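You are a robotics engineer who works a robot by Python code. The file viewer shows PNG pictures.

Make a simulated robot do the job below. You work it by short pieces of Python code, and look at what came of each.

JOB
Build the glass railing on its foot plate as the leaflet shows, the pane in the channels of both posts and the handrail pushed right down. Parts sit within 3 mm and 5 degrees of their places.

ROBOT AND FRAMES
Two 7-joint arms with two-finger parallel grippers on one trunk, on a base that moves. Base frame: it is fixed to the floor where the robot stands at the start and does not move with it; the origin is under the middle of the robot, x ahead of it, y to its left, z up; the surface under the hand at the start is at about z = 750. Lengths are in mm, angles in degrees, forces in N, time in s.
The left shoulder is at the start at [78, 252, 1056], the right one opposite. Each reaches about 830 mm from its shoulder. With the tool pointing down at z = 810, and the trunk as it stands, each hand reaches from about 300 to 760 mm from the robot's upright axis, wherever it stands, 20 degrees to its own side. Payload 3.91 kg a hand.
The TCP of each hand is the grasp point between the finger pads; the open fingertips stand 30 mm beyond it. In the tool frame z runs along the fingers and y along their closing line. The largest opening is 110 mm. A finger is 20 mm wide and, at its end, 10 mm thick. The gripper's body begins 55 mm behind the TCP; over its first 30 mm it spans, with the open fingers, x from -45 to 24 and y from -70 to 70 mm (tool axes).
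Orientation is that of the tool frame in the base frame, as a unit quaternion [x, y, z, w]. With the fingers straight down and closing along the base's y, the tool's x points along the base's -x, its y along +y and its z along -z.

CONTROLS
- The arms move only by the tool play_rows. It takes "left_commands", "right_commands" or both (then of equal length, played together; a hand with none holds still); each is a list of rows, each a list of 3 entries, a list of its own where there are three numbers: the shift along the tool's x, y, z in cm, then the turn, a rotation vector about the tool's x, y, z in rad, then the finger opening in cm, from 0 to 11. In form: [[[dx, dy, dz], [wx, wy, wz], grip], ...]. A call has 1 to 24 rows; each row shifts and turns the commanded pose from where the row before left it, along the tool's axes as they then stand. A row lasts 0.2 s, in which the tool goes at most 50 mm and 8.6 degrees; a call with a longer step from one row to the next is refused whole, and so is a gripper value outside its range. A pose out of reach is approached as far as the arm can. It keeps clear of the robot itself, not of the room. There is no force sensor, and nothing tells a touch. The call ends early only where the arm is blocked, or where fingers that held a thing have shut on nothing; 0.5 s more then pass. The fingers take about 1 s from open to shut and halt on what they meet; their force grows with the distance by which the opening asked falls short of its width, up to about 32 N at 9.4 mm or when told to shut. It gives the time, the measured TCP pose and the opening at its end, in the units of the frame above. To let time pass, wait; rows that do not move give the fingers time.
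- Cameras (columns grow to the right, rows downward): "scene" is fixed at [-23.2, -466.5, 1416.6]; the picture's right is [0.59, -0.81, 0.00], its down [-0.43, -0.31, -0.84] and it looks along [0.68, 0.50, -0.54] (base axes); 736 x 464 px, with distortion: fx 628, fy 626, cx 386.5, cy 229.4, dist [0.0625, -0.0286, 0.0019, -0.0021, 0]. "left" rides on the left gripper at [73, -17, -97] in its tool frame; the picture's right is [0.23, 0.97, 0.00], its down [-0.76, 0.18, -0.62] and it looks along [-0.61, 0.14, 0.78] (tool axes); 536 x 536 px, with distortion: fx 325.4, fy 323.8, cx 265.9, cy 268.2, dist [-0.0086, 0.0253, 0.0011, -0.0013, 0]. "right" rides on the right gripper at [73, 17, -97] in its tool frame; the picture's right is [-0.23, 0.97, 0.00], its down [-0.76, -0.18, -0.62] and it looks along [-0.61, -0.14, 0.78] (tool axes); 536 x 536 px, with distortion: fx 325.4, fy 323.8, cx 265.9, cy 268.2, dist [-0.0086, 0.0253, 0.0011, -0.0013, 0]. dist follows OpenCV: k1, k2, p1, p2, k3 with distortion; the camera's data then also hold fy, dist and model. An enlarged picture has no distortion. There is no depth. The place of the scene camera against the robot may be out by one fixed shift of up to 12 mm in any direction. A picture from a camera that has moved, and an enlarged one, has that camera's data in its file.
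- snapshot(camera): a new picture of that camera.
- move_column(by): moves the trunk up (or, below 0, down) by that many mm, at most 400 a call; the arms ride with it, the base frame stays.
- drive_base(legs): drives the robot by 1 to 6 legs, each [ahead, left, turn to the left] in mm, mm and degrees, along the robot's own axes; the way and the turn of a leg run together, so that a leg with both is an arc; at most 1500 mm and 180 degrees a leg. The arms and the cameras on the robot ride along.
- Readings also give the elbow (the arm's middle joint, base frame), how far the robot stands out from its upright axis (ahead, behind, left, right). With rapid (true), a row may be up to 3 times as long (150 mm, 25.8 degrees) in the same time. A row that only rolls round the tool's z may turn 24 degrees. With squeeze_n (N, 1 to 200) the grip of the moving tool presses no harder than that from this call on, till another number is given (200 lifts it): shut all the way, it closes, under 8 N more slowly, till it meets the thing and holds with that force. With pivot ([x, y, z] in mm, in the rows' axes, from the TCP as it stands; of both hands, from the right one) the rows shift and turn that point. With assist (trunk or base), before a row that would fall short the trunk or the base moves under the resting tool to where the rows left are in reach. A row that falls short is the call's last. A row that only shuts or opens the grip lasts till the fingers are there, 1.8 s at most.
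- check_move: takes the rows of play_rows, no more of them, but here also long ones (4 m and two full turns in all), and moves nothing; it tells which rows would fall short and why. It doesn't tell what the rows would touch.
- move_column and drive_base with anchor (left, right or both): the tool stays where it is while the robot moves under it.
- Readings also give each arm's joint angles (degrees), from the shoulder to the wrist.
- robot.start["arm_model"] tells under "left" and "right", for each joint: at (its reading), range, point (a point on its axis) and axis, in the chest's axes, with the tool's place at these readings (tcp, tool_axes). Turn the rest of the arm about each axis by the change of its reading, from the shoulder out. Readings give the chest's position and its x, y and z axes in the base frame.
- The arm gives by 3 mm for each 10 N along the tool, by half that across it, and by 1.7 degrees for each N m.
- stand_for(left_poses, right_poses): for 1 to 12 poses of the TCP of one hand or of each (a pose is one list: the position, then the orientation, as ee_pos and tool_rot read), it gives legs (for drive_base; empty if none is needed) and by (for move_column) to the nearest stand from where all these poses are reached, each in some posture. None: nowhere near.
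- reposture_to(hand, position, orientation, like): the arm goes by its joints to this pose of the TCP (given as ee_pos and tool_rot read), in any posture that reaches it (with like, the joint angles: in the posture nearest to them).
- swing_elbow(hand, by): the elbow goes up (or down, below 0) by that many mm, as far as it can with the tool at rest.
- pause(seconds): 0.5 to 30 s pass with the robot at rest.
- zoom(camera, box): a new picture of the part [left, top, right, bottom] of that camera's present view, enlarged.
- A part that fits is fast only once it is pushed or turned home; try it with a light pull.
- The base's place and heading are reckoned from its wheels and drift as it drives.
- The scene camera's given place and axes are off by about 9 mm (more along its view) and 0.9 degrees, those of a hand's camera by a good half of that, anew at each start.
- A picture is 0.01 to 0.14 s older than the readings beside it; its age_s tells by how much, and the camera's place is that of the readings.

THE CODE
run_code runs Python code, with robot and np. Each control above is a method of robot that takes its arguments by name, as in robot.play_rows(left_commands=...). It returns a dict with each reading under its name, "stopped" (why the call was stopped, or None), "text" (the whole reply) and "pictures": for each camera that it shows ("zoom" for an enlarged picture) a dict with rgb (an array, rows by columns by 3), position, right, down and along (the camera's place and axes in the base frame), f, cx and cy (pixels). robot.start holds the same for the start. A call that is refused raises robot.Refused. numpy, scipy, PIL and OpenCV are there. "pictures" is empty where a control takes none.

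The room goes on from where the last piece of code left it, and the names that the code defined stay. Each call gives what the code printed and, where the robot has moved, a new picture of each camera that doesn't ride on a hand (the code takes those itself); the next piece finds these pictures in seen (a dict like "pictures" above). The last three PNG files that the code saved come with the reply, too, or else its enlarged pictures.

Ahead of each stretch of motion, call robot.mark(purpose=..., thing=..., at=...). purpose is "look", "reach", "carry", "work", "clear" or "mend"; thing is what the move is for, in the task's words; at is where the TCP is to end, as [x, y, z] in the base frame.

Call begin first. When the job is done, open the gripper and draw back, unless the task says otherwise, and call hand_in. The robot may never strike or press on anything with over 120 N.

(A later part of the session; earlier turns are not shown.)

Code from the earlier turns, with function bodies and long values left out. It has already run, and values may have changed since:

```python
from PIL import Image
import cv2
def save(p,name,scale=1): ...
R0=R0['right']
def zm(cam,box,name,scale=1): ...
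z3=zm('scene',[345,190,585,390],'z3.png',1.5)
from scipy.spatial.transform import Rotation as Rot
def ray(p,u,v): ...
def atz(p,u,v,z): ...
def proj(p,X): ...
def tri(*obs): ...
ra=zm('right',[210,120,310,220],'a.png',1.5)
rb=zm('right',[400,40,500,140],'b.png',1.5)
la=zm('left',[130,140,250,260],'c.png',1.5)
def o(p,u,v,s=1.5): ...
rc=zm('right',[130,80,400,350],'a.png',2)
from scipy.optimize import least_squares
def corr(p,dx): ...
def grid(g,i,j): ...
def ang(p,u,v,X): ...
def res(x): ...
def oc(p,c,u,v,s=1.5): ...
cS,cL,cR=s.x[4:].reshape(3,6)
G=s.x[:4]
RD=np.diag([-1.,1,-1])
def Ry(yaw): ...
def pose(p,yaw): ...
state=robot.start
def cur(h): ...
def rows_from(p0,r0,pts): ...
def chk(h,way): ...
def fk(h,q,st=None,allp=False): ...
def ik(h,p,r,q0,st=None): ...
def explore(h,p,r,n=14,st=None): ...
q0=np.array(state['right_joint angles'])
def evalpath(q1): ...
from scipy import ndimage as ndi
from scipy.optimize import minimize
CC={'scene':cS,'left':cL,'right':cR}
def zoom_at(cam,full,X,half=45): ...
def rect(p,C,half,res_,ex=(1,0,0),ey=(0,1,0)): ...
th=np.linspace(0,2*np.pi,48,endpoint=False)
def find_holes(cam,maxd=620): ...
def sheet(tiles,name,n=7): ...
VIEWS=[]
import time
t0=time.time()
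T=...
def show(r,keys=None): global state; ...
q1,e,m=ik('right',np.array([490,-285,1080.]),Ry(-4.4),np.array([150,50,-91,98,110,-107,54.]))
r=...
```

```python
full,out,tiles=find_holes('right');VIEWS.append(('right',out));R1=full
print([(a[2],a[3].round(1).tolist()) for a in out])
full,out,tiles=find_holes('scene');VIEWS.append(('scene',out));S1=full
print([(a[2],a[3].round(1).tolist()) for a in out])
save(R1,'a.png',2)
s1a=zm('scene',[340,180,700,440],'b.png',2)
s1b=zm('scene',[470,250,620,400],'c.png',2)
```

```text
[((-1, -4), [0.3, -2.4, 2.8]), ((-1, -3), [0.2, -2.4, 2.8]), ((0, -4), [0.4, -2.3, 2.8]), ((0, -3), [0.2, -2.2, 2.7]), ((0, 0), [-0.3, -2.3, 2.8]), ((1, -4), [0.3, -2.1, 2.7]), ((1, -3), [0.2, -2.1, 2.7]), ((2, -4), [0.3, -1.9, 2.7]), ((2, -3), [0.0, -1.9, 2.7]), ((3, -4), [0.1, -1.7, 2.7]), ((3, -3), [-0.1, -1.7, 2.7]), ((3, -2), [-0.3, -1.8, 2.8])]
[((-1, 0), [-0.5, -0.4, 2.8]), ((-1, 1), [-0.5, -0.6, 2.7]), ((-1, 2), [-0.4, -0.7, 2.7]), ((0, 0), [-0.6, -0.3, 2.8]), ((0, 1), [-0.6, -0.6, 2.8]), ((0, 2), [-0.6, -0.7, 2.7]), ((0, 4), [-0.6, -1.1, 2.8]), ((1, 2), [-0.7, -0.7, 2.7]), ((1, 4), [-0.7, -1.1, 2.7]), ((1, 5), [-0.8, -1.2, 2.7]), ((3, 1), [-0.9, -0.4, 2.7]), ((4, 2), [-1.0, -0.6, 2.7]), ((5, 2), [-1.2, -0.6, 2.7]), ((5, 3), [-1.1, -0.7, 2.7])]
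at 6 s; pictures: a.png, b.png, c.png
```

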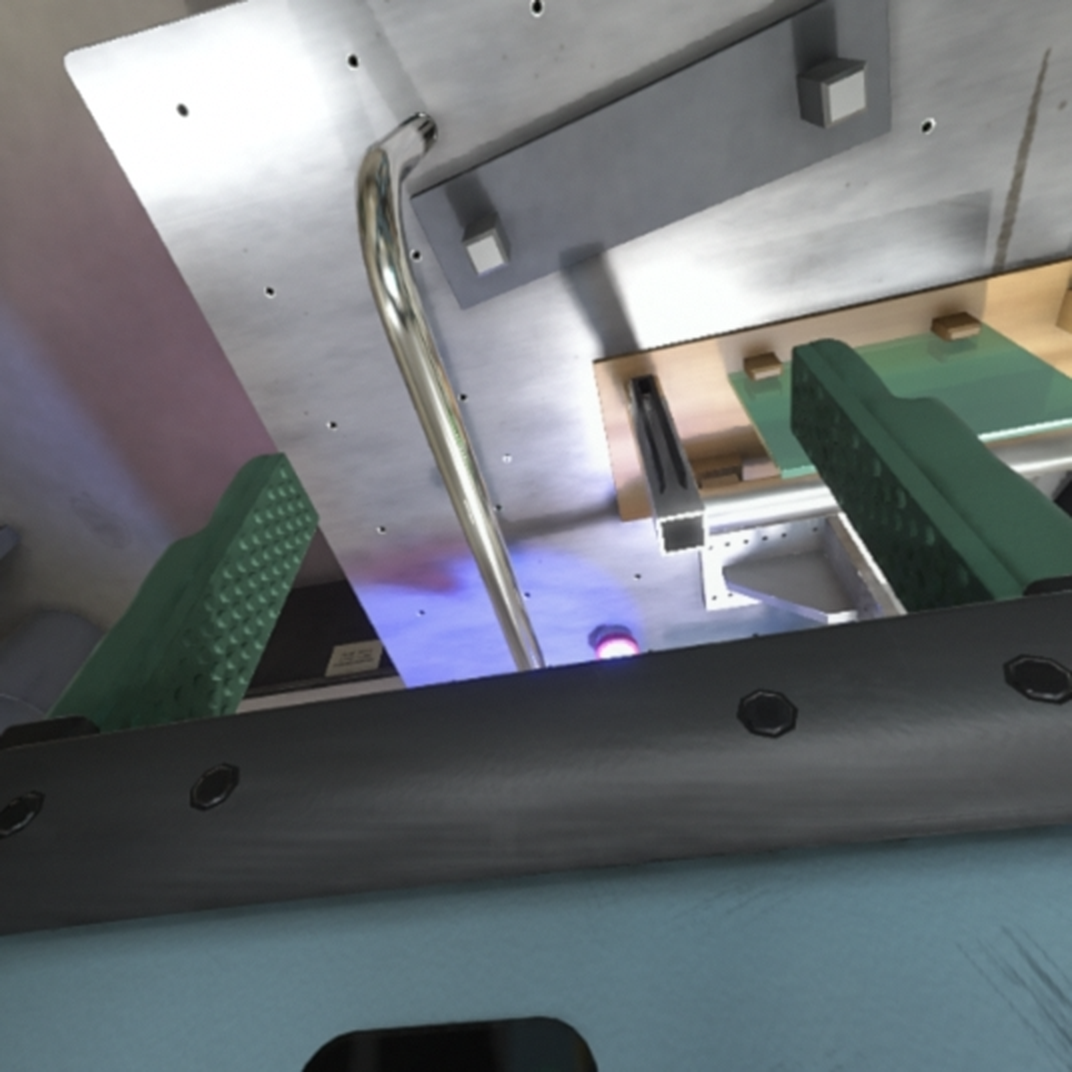

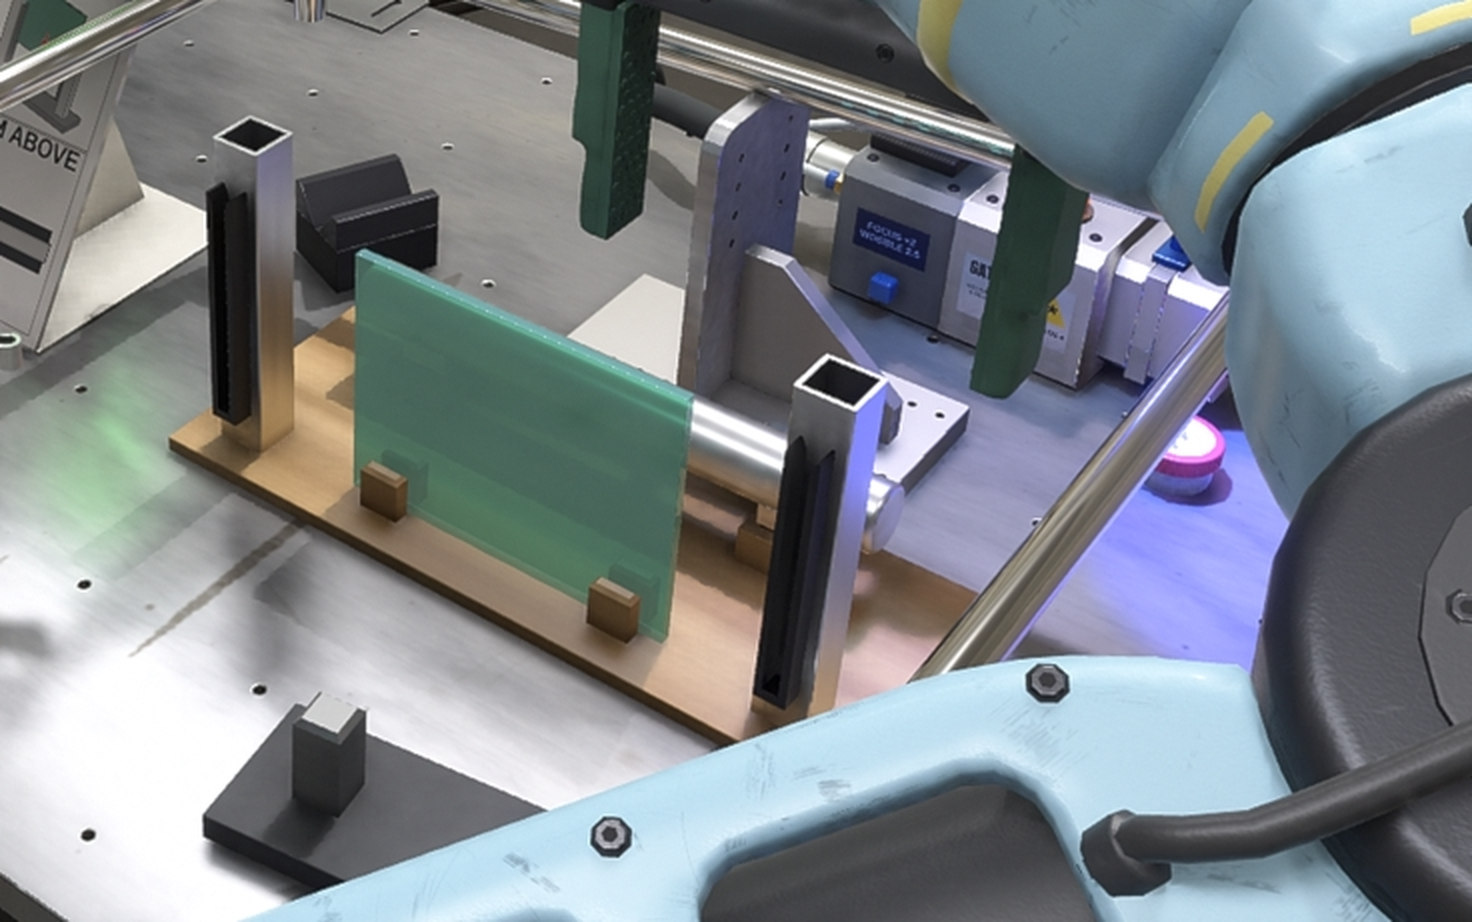

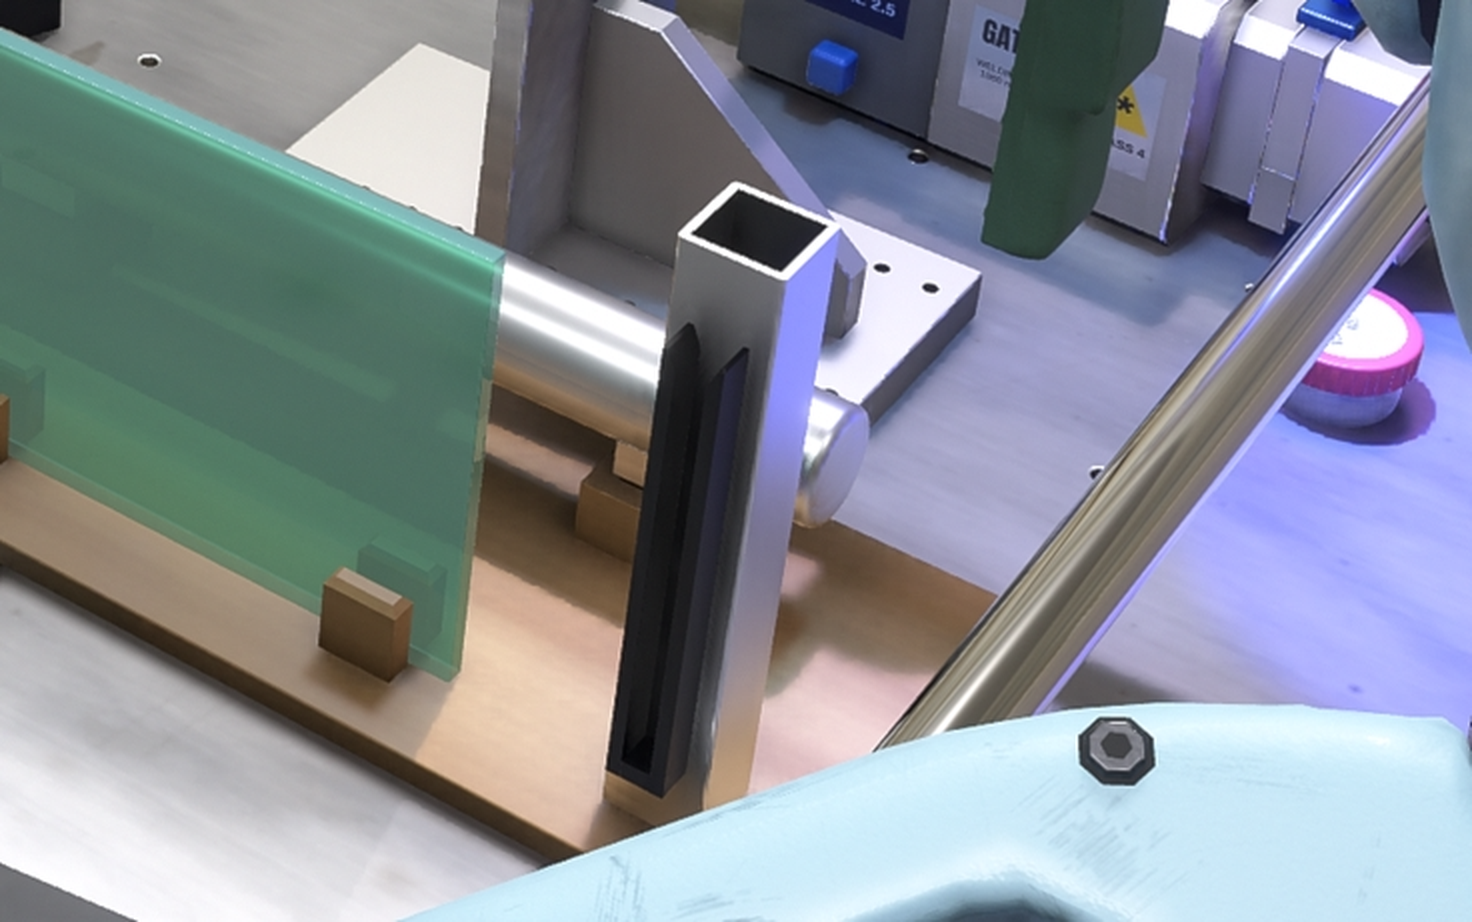

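```python
def pnp(cam,out,verbose=True):
    def f(dx):
        r=[]
        for p,uv,ij,_ in out: r+=list(ang(corr(p,dx),uv[0],uv[1],grid(G,*ij))/.15)
        return np.r_[r,(dx-CC[cam])/np.array([3,3,3,.5,.5,.5])]
    s=least_squares(f,CC[cam],loss='soft_l1');cov=np.linalg.inv(s.jac.T@s.jac)
    if verbose: print(cam,len(out),s.x,'rms mrad',round(.15*np.sqrt(np.mean(s.fun[:-6]**2)),3),'sd',np.sqrt(np.diag(cov)))
    return s.x
D=[pnp(*v) for v in VIEWS]
dR0,dL0,_,dR1,dS=D
CC['scene']=dS
r1a=zoom_at('right',R1,[634,-249,918]);save(r1a,'a.png',1.5)
s1c=zoom_at('scene',S1,[488,-125,790],38);save(s1c,'b.png',1.5)
r1b=zm('right',[335,210,455,330],'c.png',1.5)
r1c=zoom_at('right',R1,[503,-315,800]);r1d=zoom_at('right',R1,[488,-125,800])
```

```text
right 11 [ 0.94 -1.22 -2.61  0.11 -0.2  -0.16] rms mrad 0.194 sd [0.18 0.14 0.04 0.02 0.02 0.01]
left 13 [-3.14 -0.17 -0.8   0.06  0.44  0.37] rms mrad 0.063 sd [0.15 0.15 0.05 0.02 0.02 0.01]
scene 14 [ 7.28  6.68 14.23  1.15 -0.3   0.64] rms mrad 0.022 sd [0.41 0.49 0.36 0.02 0.02 0.02]
right 12 [ 2.4  -1.45 -2.79  0.1  -0.13 -0.01] rms mrad 0.052 sd [0.27 0.16 0.06 0.02 0.03 0.02]
scene 14 [ 7.26  6.67 14.26  1.15 -0.3   0.64] rms mrad 0.022 sd [0.37 0.47 0.35 0.02 0.02 0.02]
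at 6 s; pictures: a.png, b.png, c.png
```

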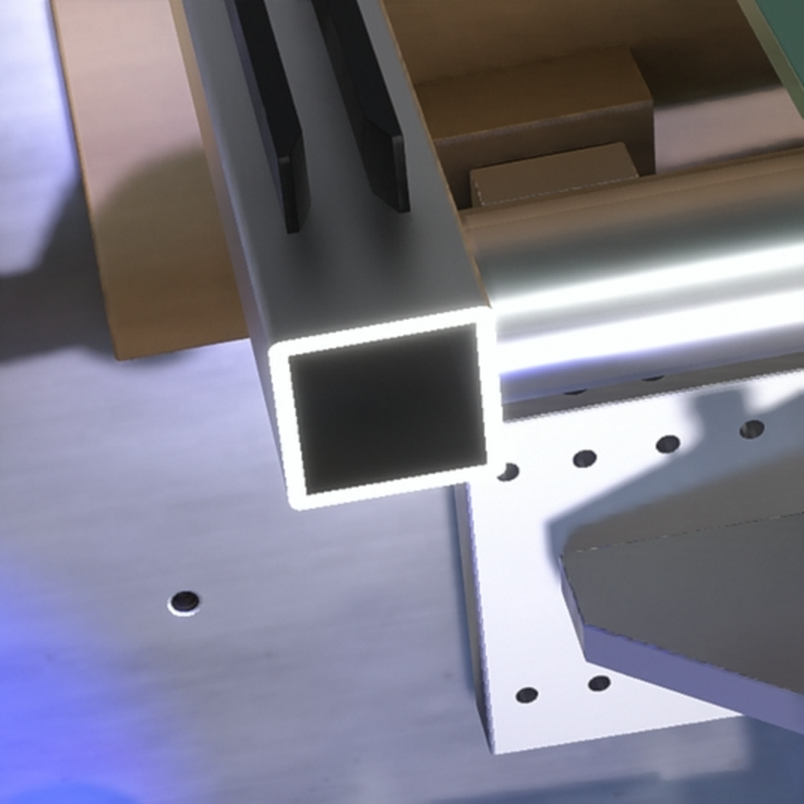

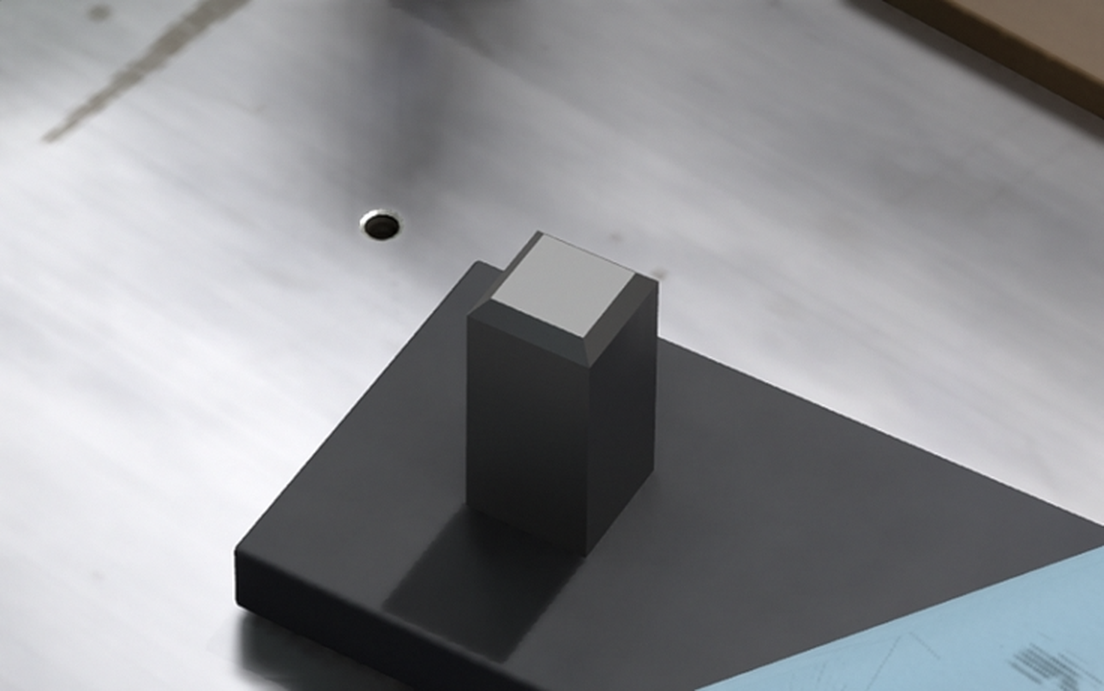

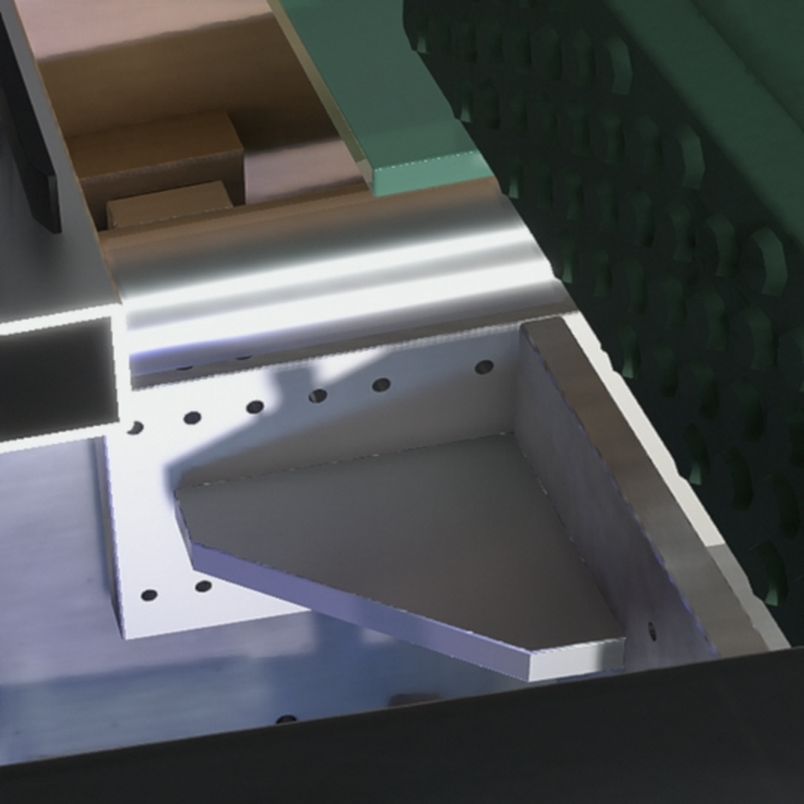

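```python
def sq(P):
    P=np.array(P);c=P.mean(0);a=np.angle(np.sum(((P-c)[:,0]+1j*(P-c)[:,1])**4)*-1)/4
    return c,round(np.degrees(a),2),round(np.mean(np.linalg.norm(P-np.roll(P,1,0),axis=1)),2)
T=[tri(oc(r1a,dR1,*a),oc(s1b,dS,*b,2)) for a,b in zip([(270,345),(490,306),(504,472),(292,509)],[(783,281),(678,234),(736,182),(840,225)])]
print('Rpost',sq([t[0] for t in T]),[t[1][0] for t in T])
T=[tri(oc(la,dL0,*a),oc(z3,dS,*b)) for a,b in zip([(192,545),(385,594),(357,738),(172,692)],[(272,115),(231,98),(268,79),(306,95)])]
print('Lpost',sq([t[0] for t in T]),[t[1][0] for t in T])
T=[tri(oc(rb,dR0,*a),oc(s1c,dS,*b)) for a,b in zip([(401,555),(548,510),(539,650),(396,693)],[(583,338),(491,297),(544,233),(636,273)])]
print('Lspig',sq([t[0] for t in T]),[t[1][0] for t in T]);zs=sq([t[0] for t in T])[0][2]
print('shoulder',tri(oc(rb,dR0,368,533),oc(s1c,dS,589,367)),tri(oc(rb,dR0,563,472),oc(s1c,dS,468,315)),tri(oc(rb,dR0,363,714),oc(s1c,dS,659,282)))
print('base',tri(oc(rb,dR0,238,458),oc(s1c,dS,585,556)),tri(oc(rb,dR0,412,401),oc(s1c,dS,466,502)))
print('plate corner',tri(oc(rb,dR0,650,94),oc(s1c,dS,235,550)),tri(oc(rb,dR0,600,706),oc(s1c,dS,478,260)))
print('Rspig',sq([atz(*oc(ra,dR0,*uv),zs) for uv in [(306,419),(422,383),(458,493),(346,527)]]))
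print('angle plate',tri(oc(r1b,dR1,125,639),oc(s1b,dS,981,272,2)),tri(oc(r1b,dR1,515,432),oc(s1b,dS,570,227,2)),atz(*oc(r1b,dR1,521,324),765),atz(*oc(r1b,dR1,563,315),765))
def plane(p,c,a,b,s):
    o1,d1=ray(*oc(p,c,*a,s));_,d2=ray(*oc(p,c,*b,s));n=np.cross(d1,d2);n/=np.linalg.norm(n);return n,n@o1
n1,k1=plane(s1b,dS,(975,705),(1420,150),2);n2,k2=plane(rc,dR0,(372,680),(475,1015),2)
for x in (500,550,650):
    yz=np.linalg.solve([n1[1:],n2[1:]],[k1-n1[0]*x,k2-n2[0]*x]);print('tube',x,yz)
print('rail end', [atz(*oc(s1b,dS,836,466,2),z) for z in (790,800,810)])
print('rail saddle',tri(oc(r1b,dR1,220,182),oc(s1b,dS,614,473,2)),'block',tri(oc(r1b,dR1,228,113),oc(s1b,dS,576,535,2)),tri(oc(r1b,dR1,245,151),oc(s1b,dS,580,482,2)))
```

```text
Rpost (array([ 633.45, -248.78,  919.12]), np.float64(-4.78), np.float64(24.56)) [0.10377703634066399, 0.07481554667542113, 0.16236842584647954, 0.029314709697873448]
Lpost (array([655.77,  30.19, 918.93]), np.float64(-5.94), np.float64(24.34)) [0.33188048979257306, 0.41423520695199956, 0.4598190204765885, 0.07136243946546217]
Lspig (array([ 487.59, -125.75,  803.82]), np.float64(4.75), np.float64(15.18)) [0.06229680936133109, 0.004667564972470721, 0.021433230571776603, 0.09755467050780335]
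shoulder (array([ 478.07, -136.74,  801.85]), [0.007055081669181682, 0.00705508166915443]) (array([ 476.5 , -116.74,  801.81]), [0.09315910649443254, 0.09315910649433914]) (array([ 498.33, -135.04,  801.05]), [0.10459008168869727, 0.10459008168866199])
base (array([ 477.71, -136.48,  764.1 ]), [0.01902206932713798, 0.019022069327253987]) (array([ 475.88, -116.68,  764.52]), [0.036445070968341556, 0.03644507096853013])
plate corner (array([449.65, -93.87, 763.66]), [0.15874784007594853, 0.1587478400759338]) (array([518.99, -88.16, 762.33]), [0.17156206886147993, 0.17156206886136116])
Rspig (array([ 502.77, -315.02,  803.82]), np.float64(4.57), np.float64(15.15))
angle plate (array([ 854.14, -236.09,  765.73]), [0.19399037868024793, 0.19399037868059127]) (array([ 818.04, -132.56,  758.85]), [0.574442700552872, 0.5744427005527724]) [ 777.86 -131.46  765.  ] [ 778.09 -121.9   765.  ]
tube 500 [-337.88  925.12]
tube 550 [-341.11  924.43]
tube 650 [-347.57  923.04]
rail end [array([ 726.5 , -244.82,  790.  ]), array([ 714.46, -248.45,  800.  ]), array([ 702.41, -252.07,  810.  ])]
rail saddle (array([ 706.36, -197.06,  778.61]), [0.022223955441945945, 0.022223955441848093]) block (array([ 704.5 , -189.83,  756.3 ]), [0.17733089387193918, 0.1773308938718963]) (array([ 702.16, -190.35,  775.4 ]), [0.1120537765501879, 0.11205377655027873])
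at 6 s; pictures: none, as the robot has not moved
```

```python
fa=zm('right',[85,215,175,305],'a.png',1.5);fb=zm('right',[380,160,470,250],'b.png',1.5)
fc=zm('left',[375,218,465,308],'c.png',1.5);fd=zm('left',[75,160,165,250],'d.png',1.5)
def big(p,s=1.5): return np.array(Image.fromarray(np.asarray(p['rgb']).astype(np.uint8)).resize((int(p['rgb'].shape[1]*s),int(p['rgb'].shape[0]*s)),Image.LANCZOS))
Image.fromarray(np.hstack([big(fa),big(fb)])).save('fr.png');Image.fromarray(np.hstack([big(fd),big(fc)])).save('fl.png')
fe=zm('scene',[460,190,630,300],'e.png',2)
```

```text
at 6 s; pictures: fr.png, fl.png, e.png
```

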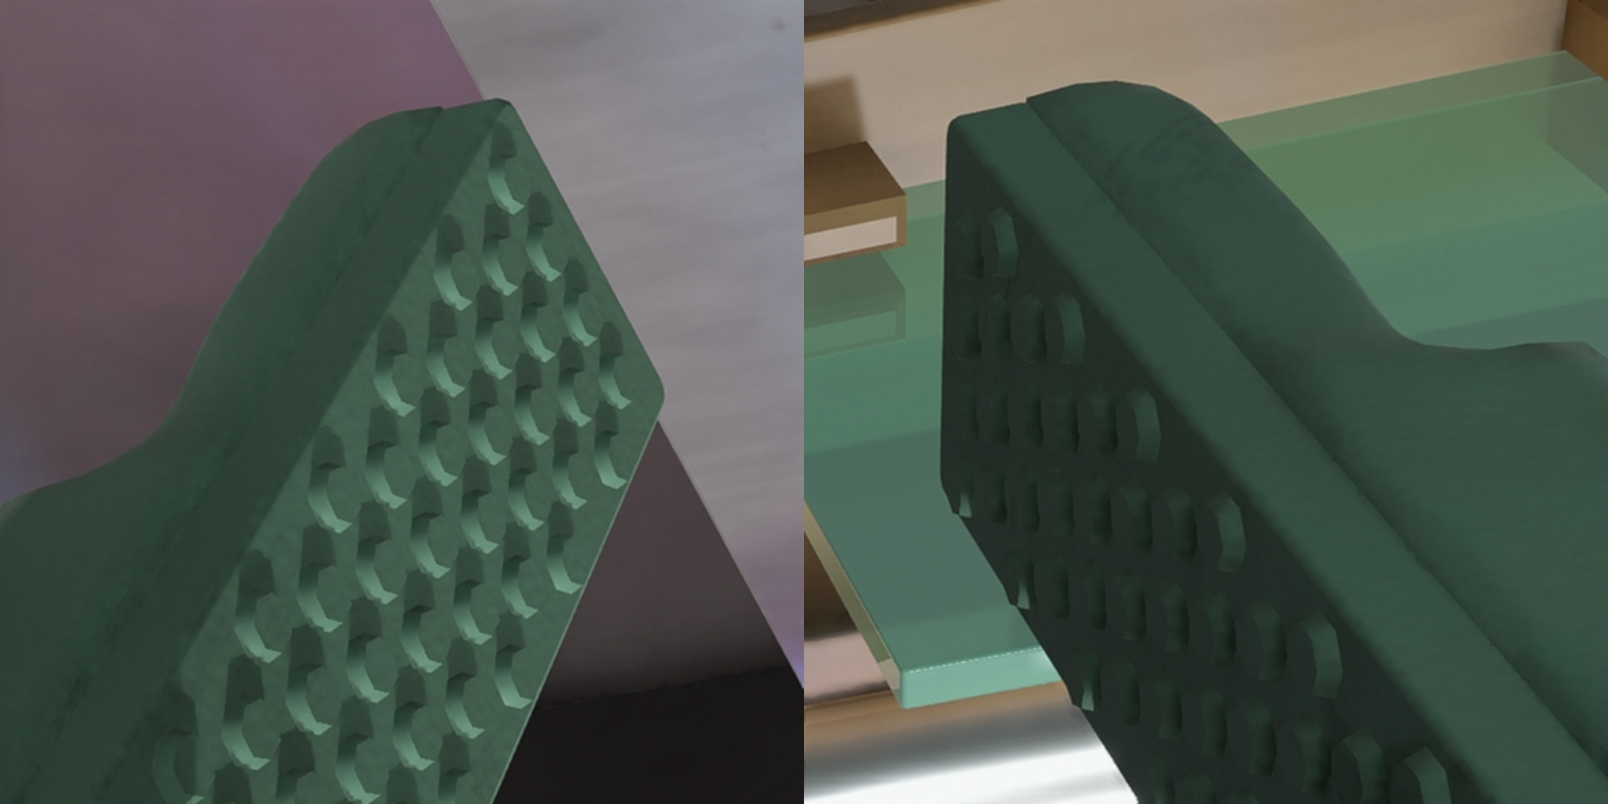

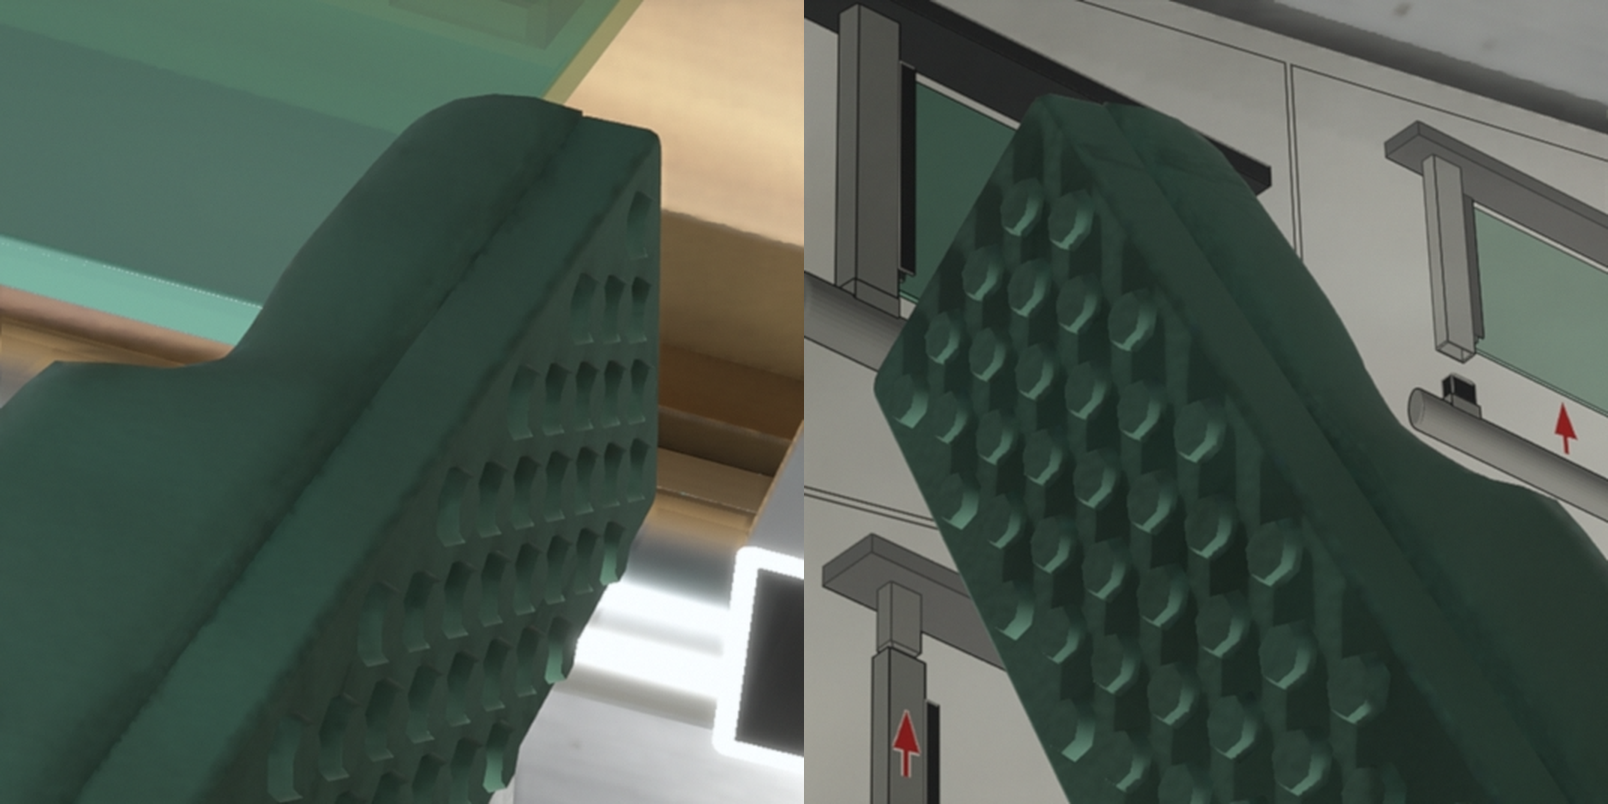

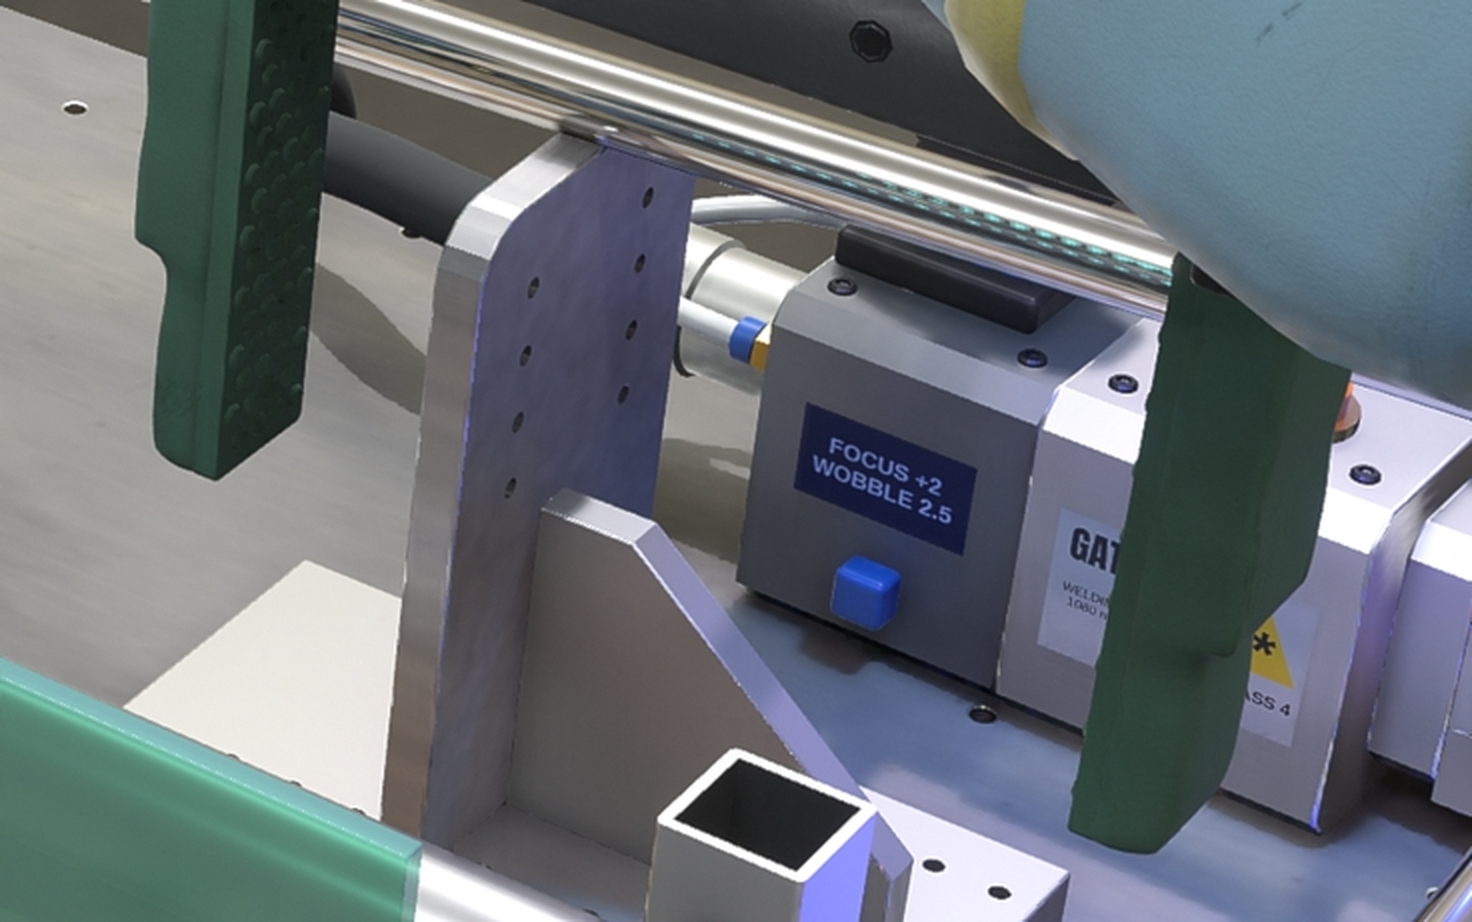

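```python
pR,rR=cur('right');pL,rL=cur('left')
for a,b in [(oc(fb,dR1,143,119),oc(fe,dS,216,482,2)),(oc(fb,dR1,136,485),oc(fe,dS,301,418,2)),(oc(fa,dR1,506,96),oc(fe,dS,1068,831,2))]:
    X,e=tri(a,b);print(X,rR.inv().apply(X-pR),e)
def tcp_from_fingers(obs,p,r):
    def f(x):
        out=[]
        for (P,u,v),(sx,sy) in obs:
            out+=list(ang(P,u,v,p+x[:3]+r.apply([sx*x[3],sy*55.3,30])))
        return out
    s=least_squares(f,[0,0,0,10]);print(s.x,s.fun);return s.x[:3]
oR=tcp_from_fingers([(oc(fa,dR1,506,96),(1,-1)),(oc(fa,dR1,668,396),(-1,-1)),(oc(fb,dR1,143,119),(1,1)),(oc(fb,dR1,136,485),(-1,1))],pR,rR)
oL=tcp_from_fingers([(oc(fd,dL0,662,133),(1,-1)),(oc(fd,dL0,657,497),(-1,-1)),(oc(fc,dL0,236,90),(1,1)),(oc(fc,dL0,67,388),(-1,1))],pL,rL)
for P,p,r in((fa,pR,rR),(R0,np.array(robot.start['right_ee_pos']),Rot.from_quat(robot.start['right_tool_rot'])),(fc,pL,rL)):
    print(r.inv().apply(P['position']-p),np.round(r.inv().apply([P['right'],P['down'],P['along']]),4).tolist())
```

```text
[ 481.67 -225.8  1051.9 ] [12.86 56.57 28.77] [0.04351123834514621, 0.0435112383451114]
[ 500.96 -227.32 1051.74] [-6.5  56.52 28.85] [0.05296127203619175, 0.052961272036152404]
[ 472.79 -337.15 1051.62] [ 13.25 -55.13  28.63] [0.0460931648762838, 0.04609316487608676]
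[-3.99  1.14  2.6   9.62] [ 0.23  1.15  0.03  0.07 -0.37 -1.02  0.16 -0.06]
[-2.11  2.57  2.71  9.61] [-0.43  0.79 -0.09  1.97  0.16 -0.91  0.45 -2.18]
[ 72.6   14.73 -97.34] [[-0.2265, 0.974, 0.0035], [-0.7624, -0.175, -0.623], [-0.6063, -0.1437, 0.7821]]
[ 72.44  17.85 -97.46] [[-0.2255, 0.9743, 0.0004], [-0.762, -0.1759, -0.6233], [-0.6072, -0.1409, 0.782]]
[ 72.53 -16.95 -97.7 ] [[0.2273, 0.9738, 0.0013], [-0.7612, 0.1785, -0.6236], [-0.6075, 0.1408, 0.7817]]
at 6 s; pictures: none, as the robot has not moved
```

```python
from scipy.spatial.transform import Slerp
def camRT(p,dx):
    q=corr(p,dx);return q['position'],Rot.from_matrix(np.array([q['right'],q['down'],q['along']]).T)
MNT={}
c,R=camRT(fa,dR1);MNT['right']=[R.inv().apply(pR+[-3.2,.9,1.3]-c),[R.inv()*Ry(-4.4),R.inv()*rR,camRT(R0,dR0)[1].inv()*Ry(0)]]
c,R=camRT(fc,dL0);MNT['left']=[R.inv().apply(pL+[-1.35,2.7,1.4]-c),[R.inv()*Ry(0),R.inv()*rL]]
def tool_world(h,full,dx):
    c,R=camRT(full,dx);return c+R.apply(MNT[h][0]),R*Rot.concatenate(MNT[h][1]).mean()
def eul(R): return (R*Rot.from_matrix(RD).inv()).as_euler('zyx',degrees=True)
CMD={'right':[np.array([490,-285,1080.]),Ry(-4.4),110.],'left':[np.array([558.5,93.7,1061.5]),Ry(0),110.]}
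OFF={'right':np.array([-2.9,2.6,1.7]),'left':np.array([-1.4,2.7,1.5])}
print(tool_world('right',R0,dR0)[0]-robot.start['right_ee_pos'])
def dense(h,way,blend=25):
    # way: list of (world position, yaw or Rotation, opening); corners are rounded
    P=[CMD[h][0]]+[np.array(w[0],float)-OFF[h] for w in way]
    Rs=[CMD[h][1]]+[Ry(w[1]) if np.isscalar(w[1]) else w[1] for w in way];Gs=[CMD[h][2]]+[w[2] for w in way]
    L=np.r_[0,np.cumsum([max(np.linalg.norm(P[i+1]-P[i]),np.degrees((Rs[i].inv()*Rs[i+1]).magnitude())*4.5,.01) for i in range(len(way))])]
    sl=Slerp(L,Rot.concatenate(Rs));P=np.array(P)
    def at(s):
        b=min(blend,s,L[-1]-s);ss=np.clip(np.linspace(s-b,s+b,9),0,L[-1])
        return np.array([np.interp(ss,L,P[:,k]).mean() for k in range(3)]),sl(ss).mean(),float(np.interp(s,L,Gs))
    return L[-1],at
def prof_(n):
    v=np.minimum(1,np.minimum(np.arange(1,n+1)/2.5,np.arange(n,0,-1)/3.));return np.cumsum(v)/v.sum()
def plan(step=35,blend=25,**ways):
    D={h:dense(h,w,blend) for h,w in ways.items()};Lm=max(d[0] for d in D.values());n=1
    while np.diff(np.r_[0,prof_(n)]).max()*Lm>step: n+=1
    return {h:[d[1](min(s*d[0],d[0])) for s in prof_(n)] for h,d in D.items()}
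def go(step=35,blend=25,dry=False,**ways):
    pts=plan(step,blend,**ways)
    kw={h+'_commands':rows_from(CMD[h][0],CMD[h][1],p) for h,p in pts.items()}
    t=robot.check_move(**kw)['text'];print(len(list(pts.values())[0]),'rows;',t)
    if dry or 'every row' not in t: return pts
    r=robot.play_rows(**kw)
    for h,p in pts.items(): CMD[h]=list(p[-1])
    show(r)
    for h in pts: print(h,'read-cmd',np.array(r[h+'_ee_pos'])-CMD[h][0])
    return pts
robot.mark(purpose='reach',thing='posts',at=[633,-251,967])
go(right=[([600,-255,1010],-4.8,55),([630.5,-248.5,969],-4.8,50)],left=[([640,40,1000],-5,55),([655.8,30.2,969],-5,50)]);
```

```text
[-3.09  2.49  1.43]
8 rows; every row is in reach
t 8.0 stopped None
left [658.1, 27.1, 966.4] yaw,ry,rx [-5.04 -0.1  -0.23] gap 50.3 [131.9, -4.4, -88.7, 34.2, 94.9, -97.9, 34.1] elbow [401.9, 196.9, 1111.0]
right [632.3, -250.0, 967.2] yaw,ry,rx [-4.59 -0.11 -0.12] gap 50.3 [134.9, 32.4, -93.8, 68.1, 98.5, -96.5, 40.5] elbow [368.0, -406.3, 1118.2]
chest [61.2, 0.2, 1067.6] [-1.0, 3.5, -0.2]
right read-cmd [-1.1  1.1 -0.1]
left read-cmd [ 0.9 -0.4 -1.1]
at 8 s; pictures: scene
```

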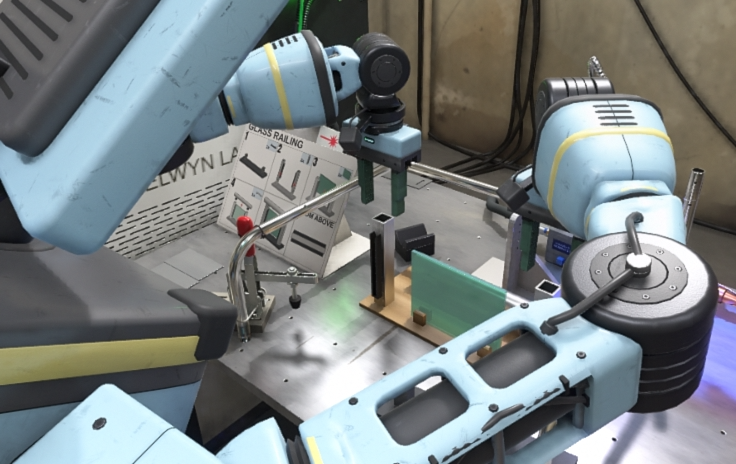

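```python
CC['right']=(dR0+dR1)/2;CC['left']=dL0
def locate(h):
    full,out,tiles=find_holes(h);VIEWS.append((h,out));dx=pnp(h,out);p,R=tool_world(h,full,dx)
    print(h,'TCP world',p,'eul',eul(R),'cmd eul',eul(CMD[h][1]),'world-cmd',p-CMD[h][0],'world-read',p-state[h+'_ee_pos'])
    return full,dx,p,R
R2,dR2,pR2,rR2=locate('right');L2,dL2,pL2,rL2=locate('left')
r2a=zoom_at('right',R2,[633.5,-248.8,919]);l2a=zoom_at('left',L2,[655.8,30.2,919])
Image.fromarray(np.hstack([big(L2),big(R2)])).save('a.png');Image.fromarray(np.hstack([big(l2a),big(r2a)])).save('b.png')
zm('scene',[190,115,380,285],'c.png',2);
```

```text
right 6 [ 1.63 -1.16 -2.52  0.07 -0.19 -0.09] rms mrad 0.032 sd [0.21 0.28 0.11 0.04 0.03 0.01]
right TCP world [ 629.92 -248.72  968.89] eul [-4.72 -0.14 -0.1 ] cmd eul [-4.8  0.  -0. ] world-cmd [-3.48  2.38  1.59] world-read [-2.38  1.28  1.69]
left 6 [-4.23 -1.4  -1.39  0.09  0.42  0.38] rms mrad 0.048 sd [0.26 0.27 0.07 0.04 0.04 0.02]
left TCP world [655.56  30.   967.24] eul [-5.04  0.01 -0.2 ] cmd eul [-5.  0. -0.] world-cmd [-1.64  2.5  -0.26] world-read [-2.54  2.9   0.84]
at 8 s; pictures: a.png, b.png, c.png
```

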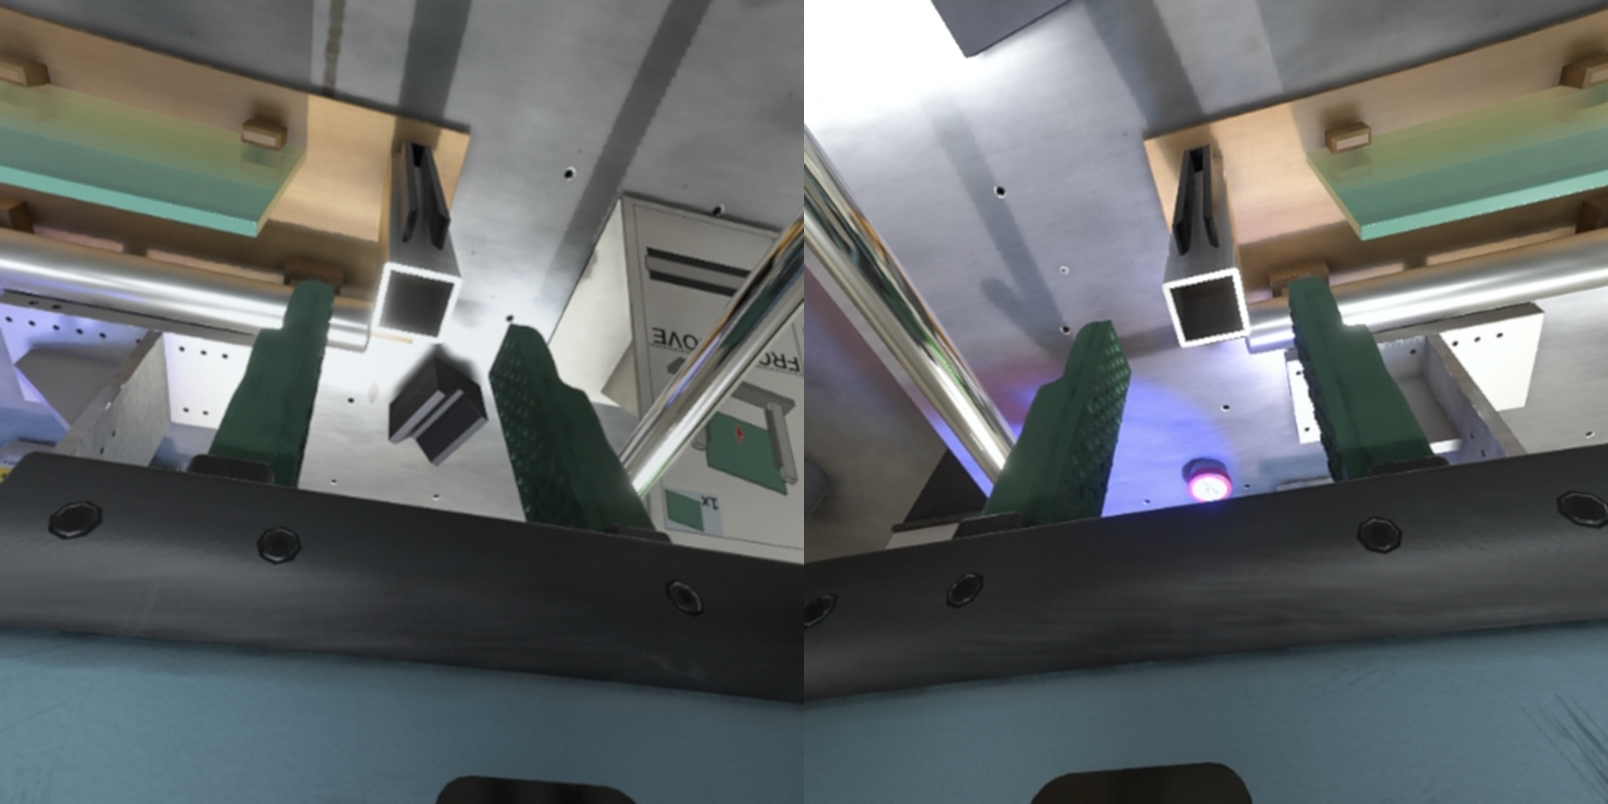

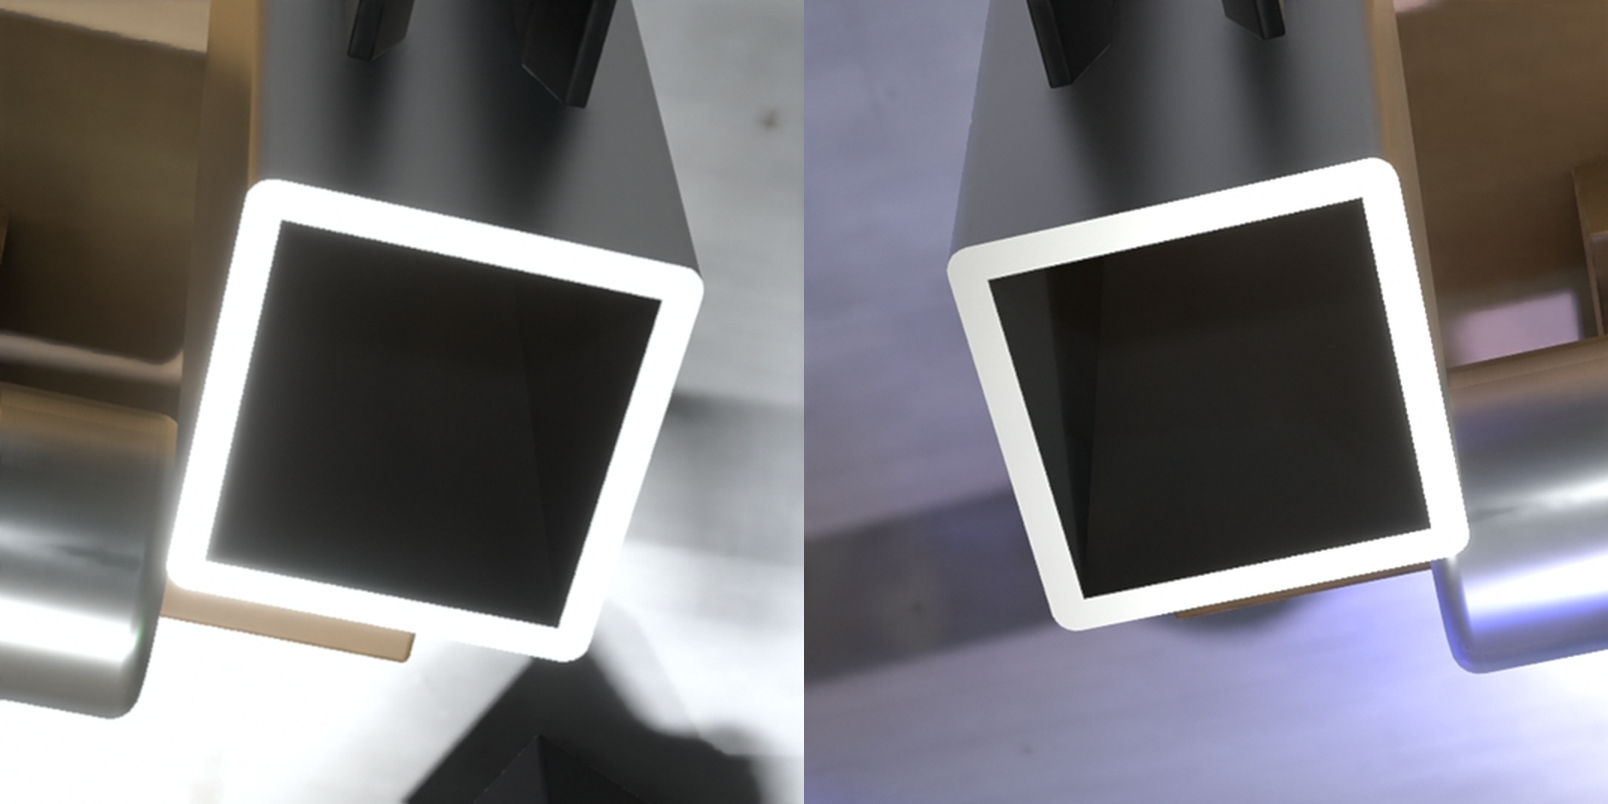

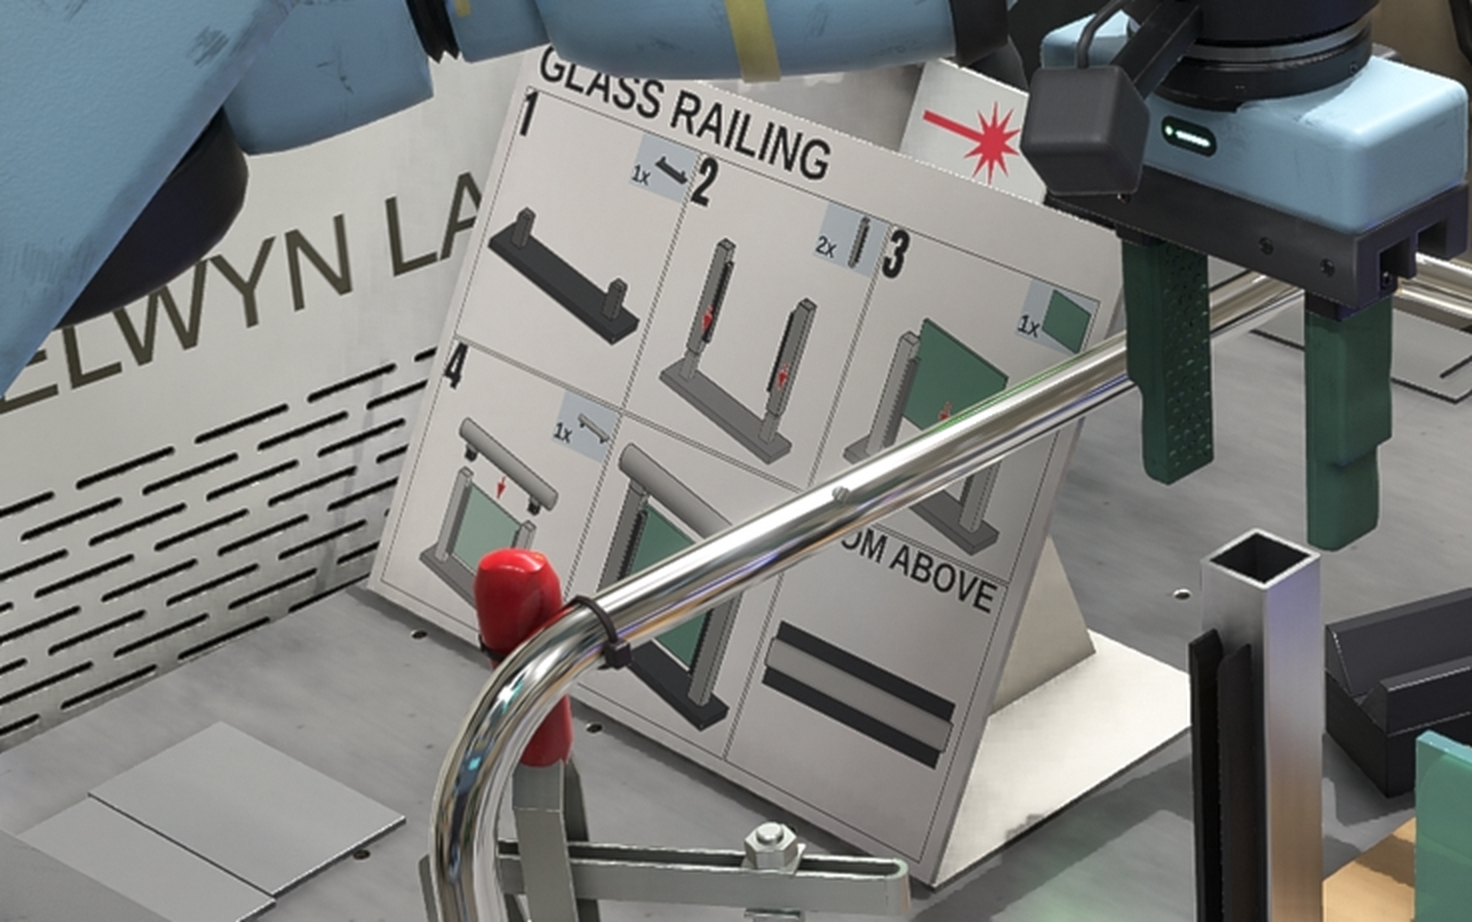

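```python
print('L',sq([atz(*oc(l2a,dL2,*uv),919.1) for uv in [(281,220),(662,300),(559,628),(206,561)]]))
print('R',sq([atz(*oc(r2a,dR2,u-804,v),919.1) for u,v in [(988,280),(1364,198),(1430,528),(1084,599)]]))
l2b=zm('left',[150,85,250,185],'t.png');r2b=zm('right',[320,80,420,180],'t.png')
l2c=zm('left',[160,155,250,245],'t.png');r2c=zm('right',[285,155,375,245],'t.png')
l2d=zm('left',[235,85,325,175],'t.png');r2d=zm('right',[220,85,310,175],'t.png')
def pair(a,b,n): Image.fromarray(np.hstack([big(a),big(b)])).save(n)
pair(l2b,r2b,'a.png');pair(l2c,r2c,'b.png');pair(l2d,r2d,'c.png')
```

```text
L (array([655.65,  30.39, 919.1 ]), np.float64(-4.35), np.float64(20.9))
R (array([ 633.69, -248.64,  919.1 ]), np.float64(-4.65), np.float64(20.89))
at 8 s; pictures: a.png, b.png, c.png
```

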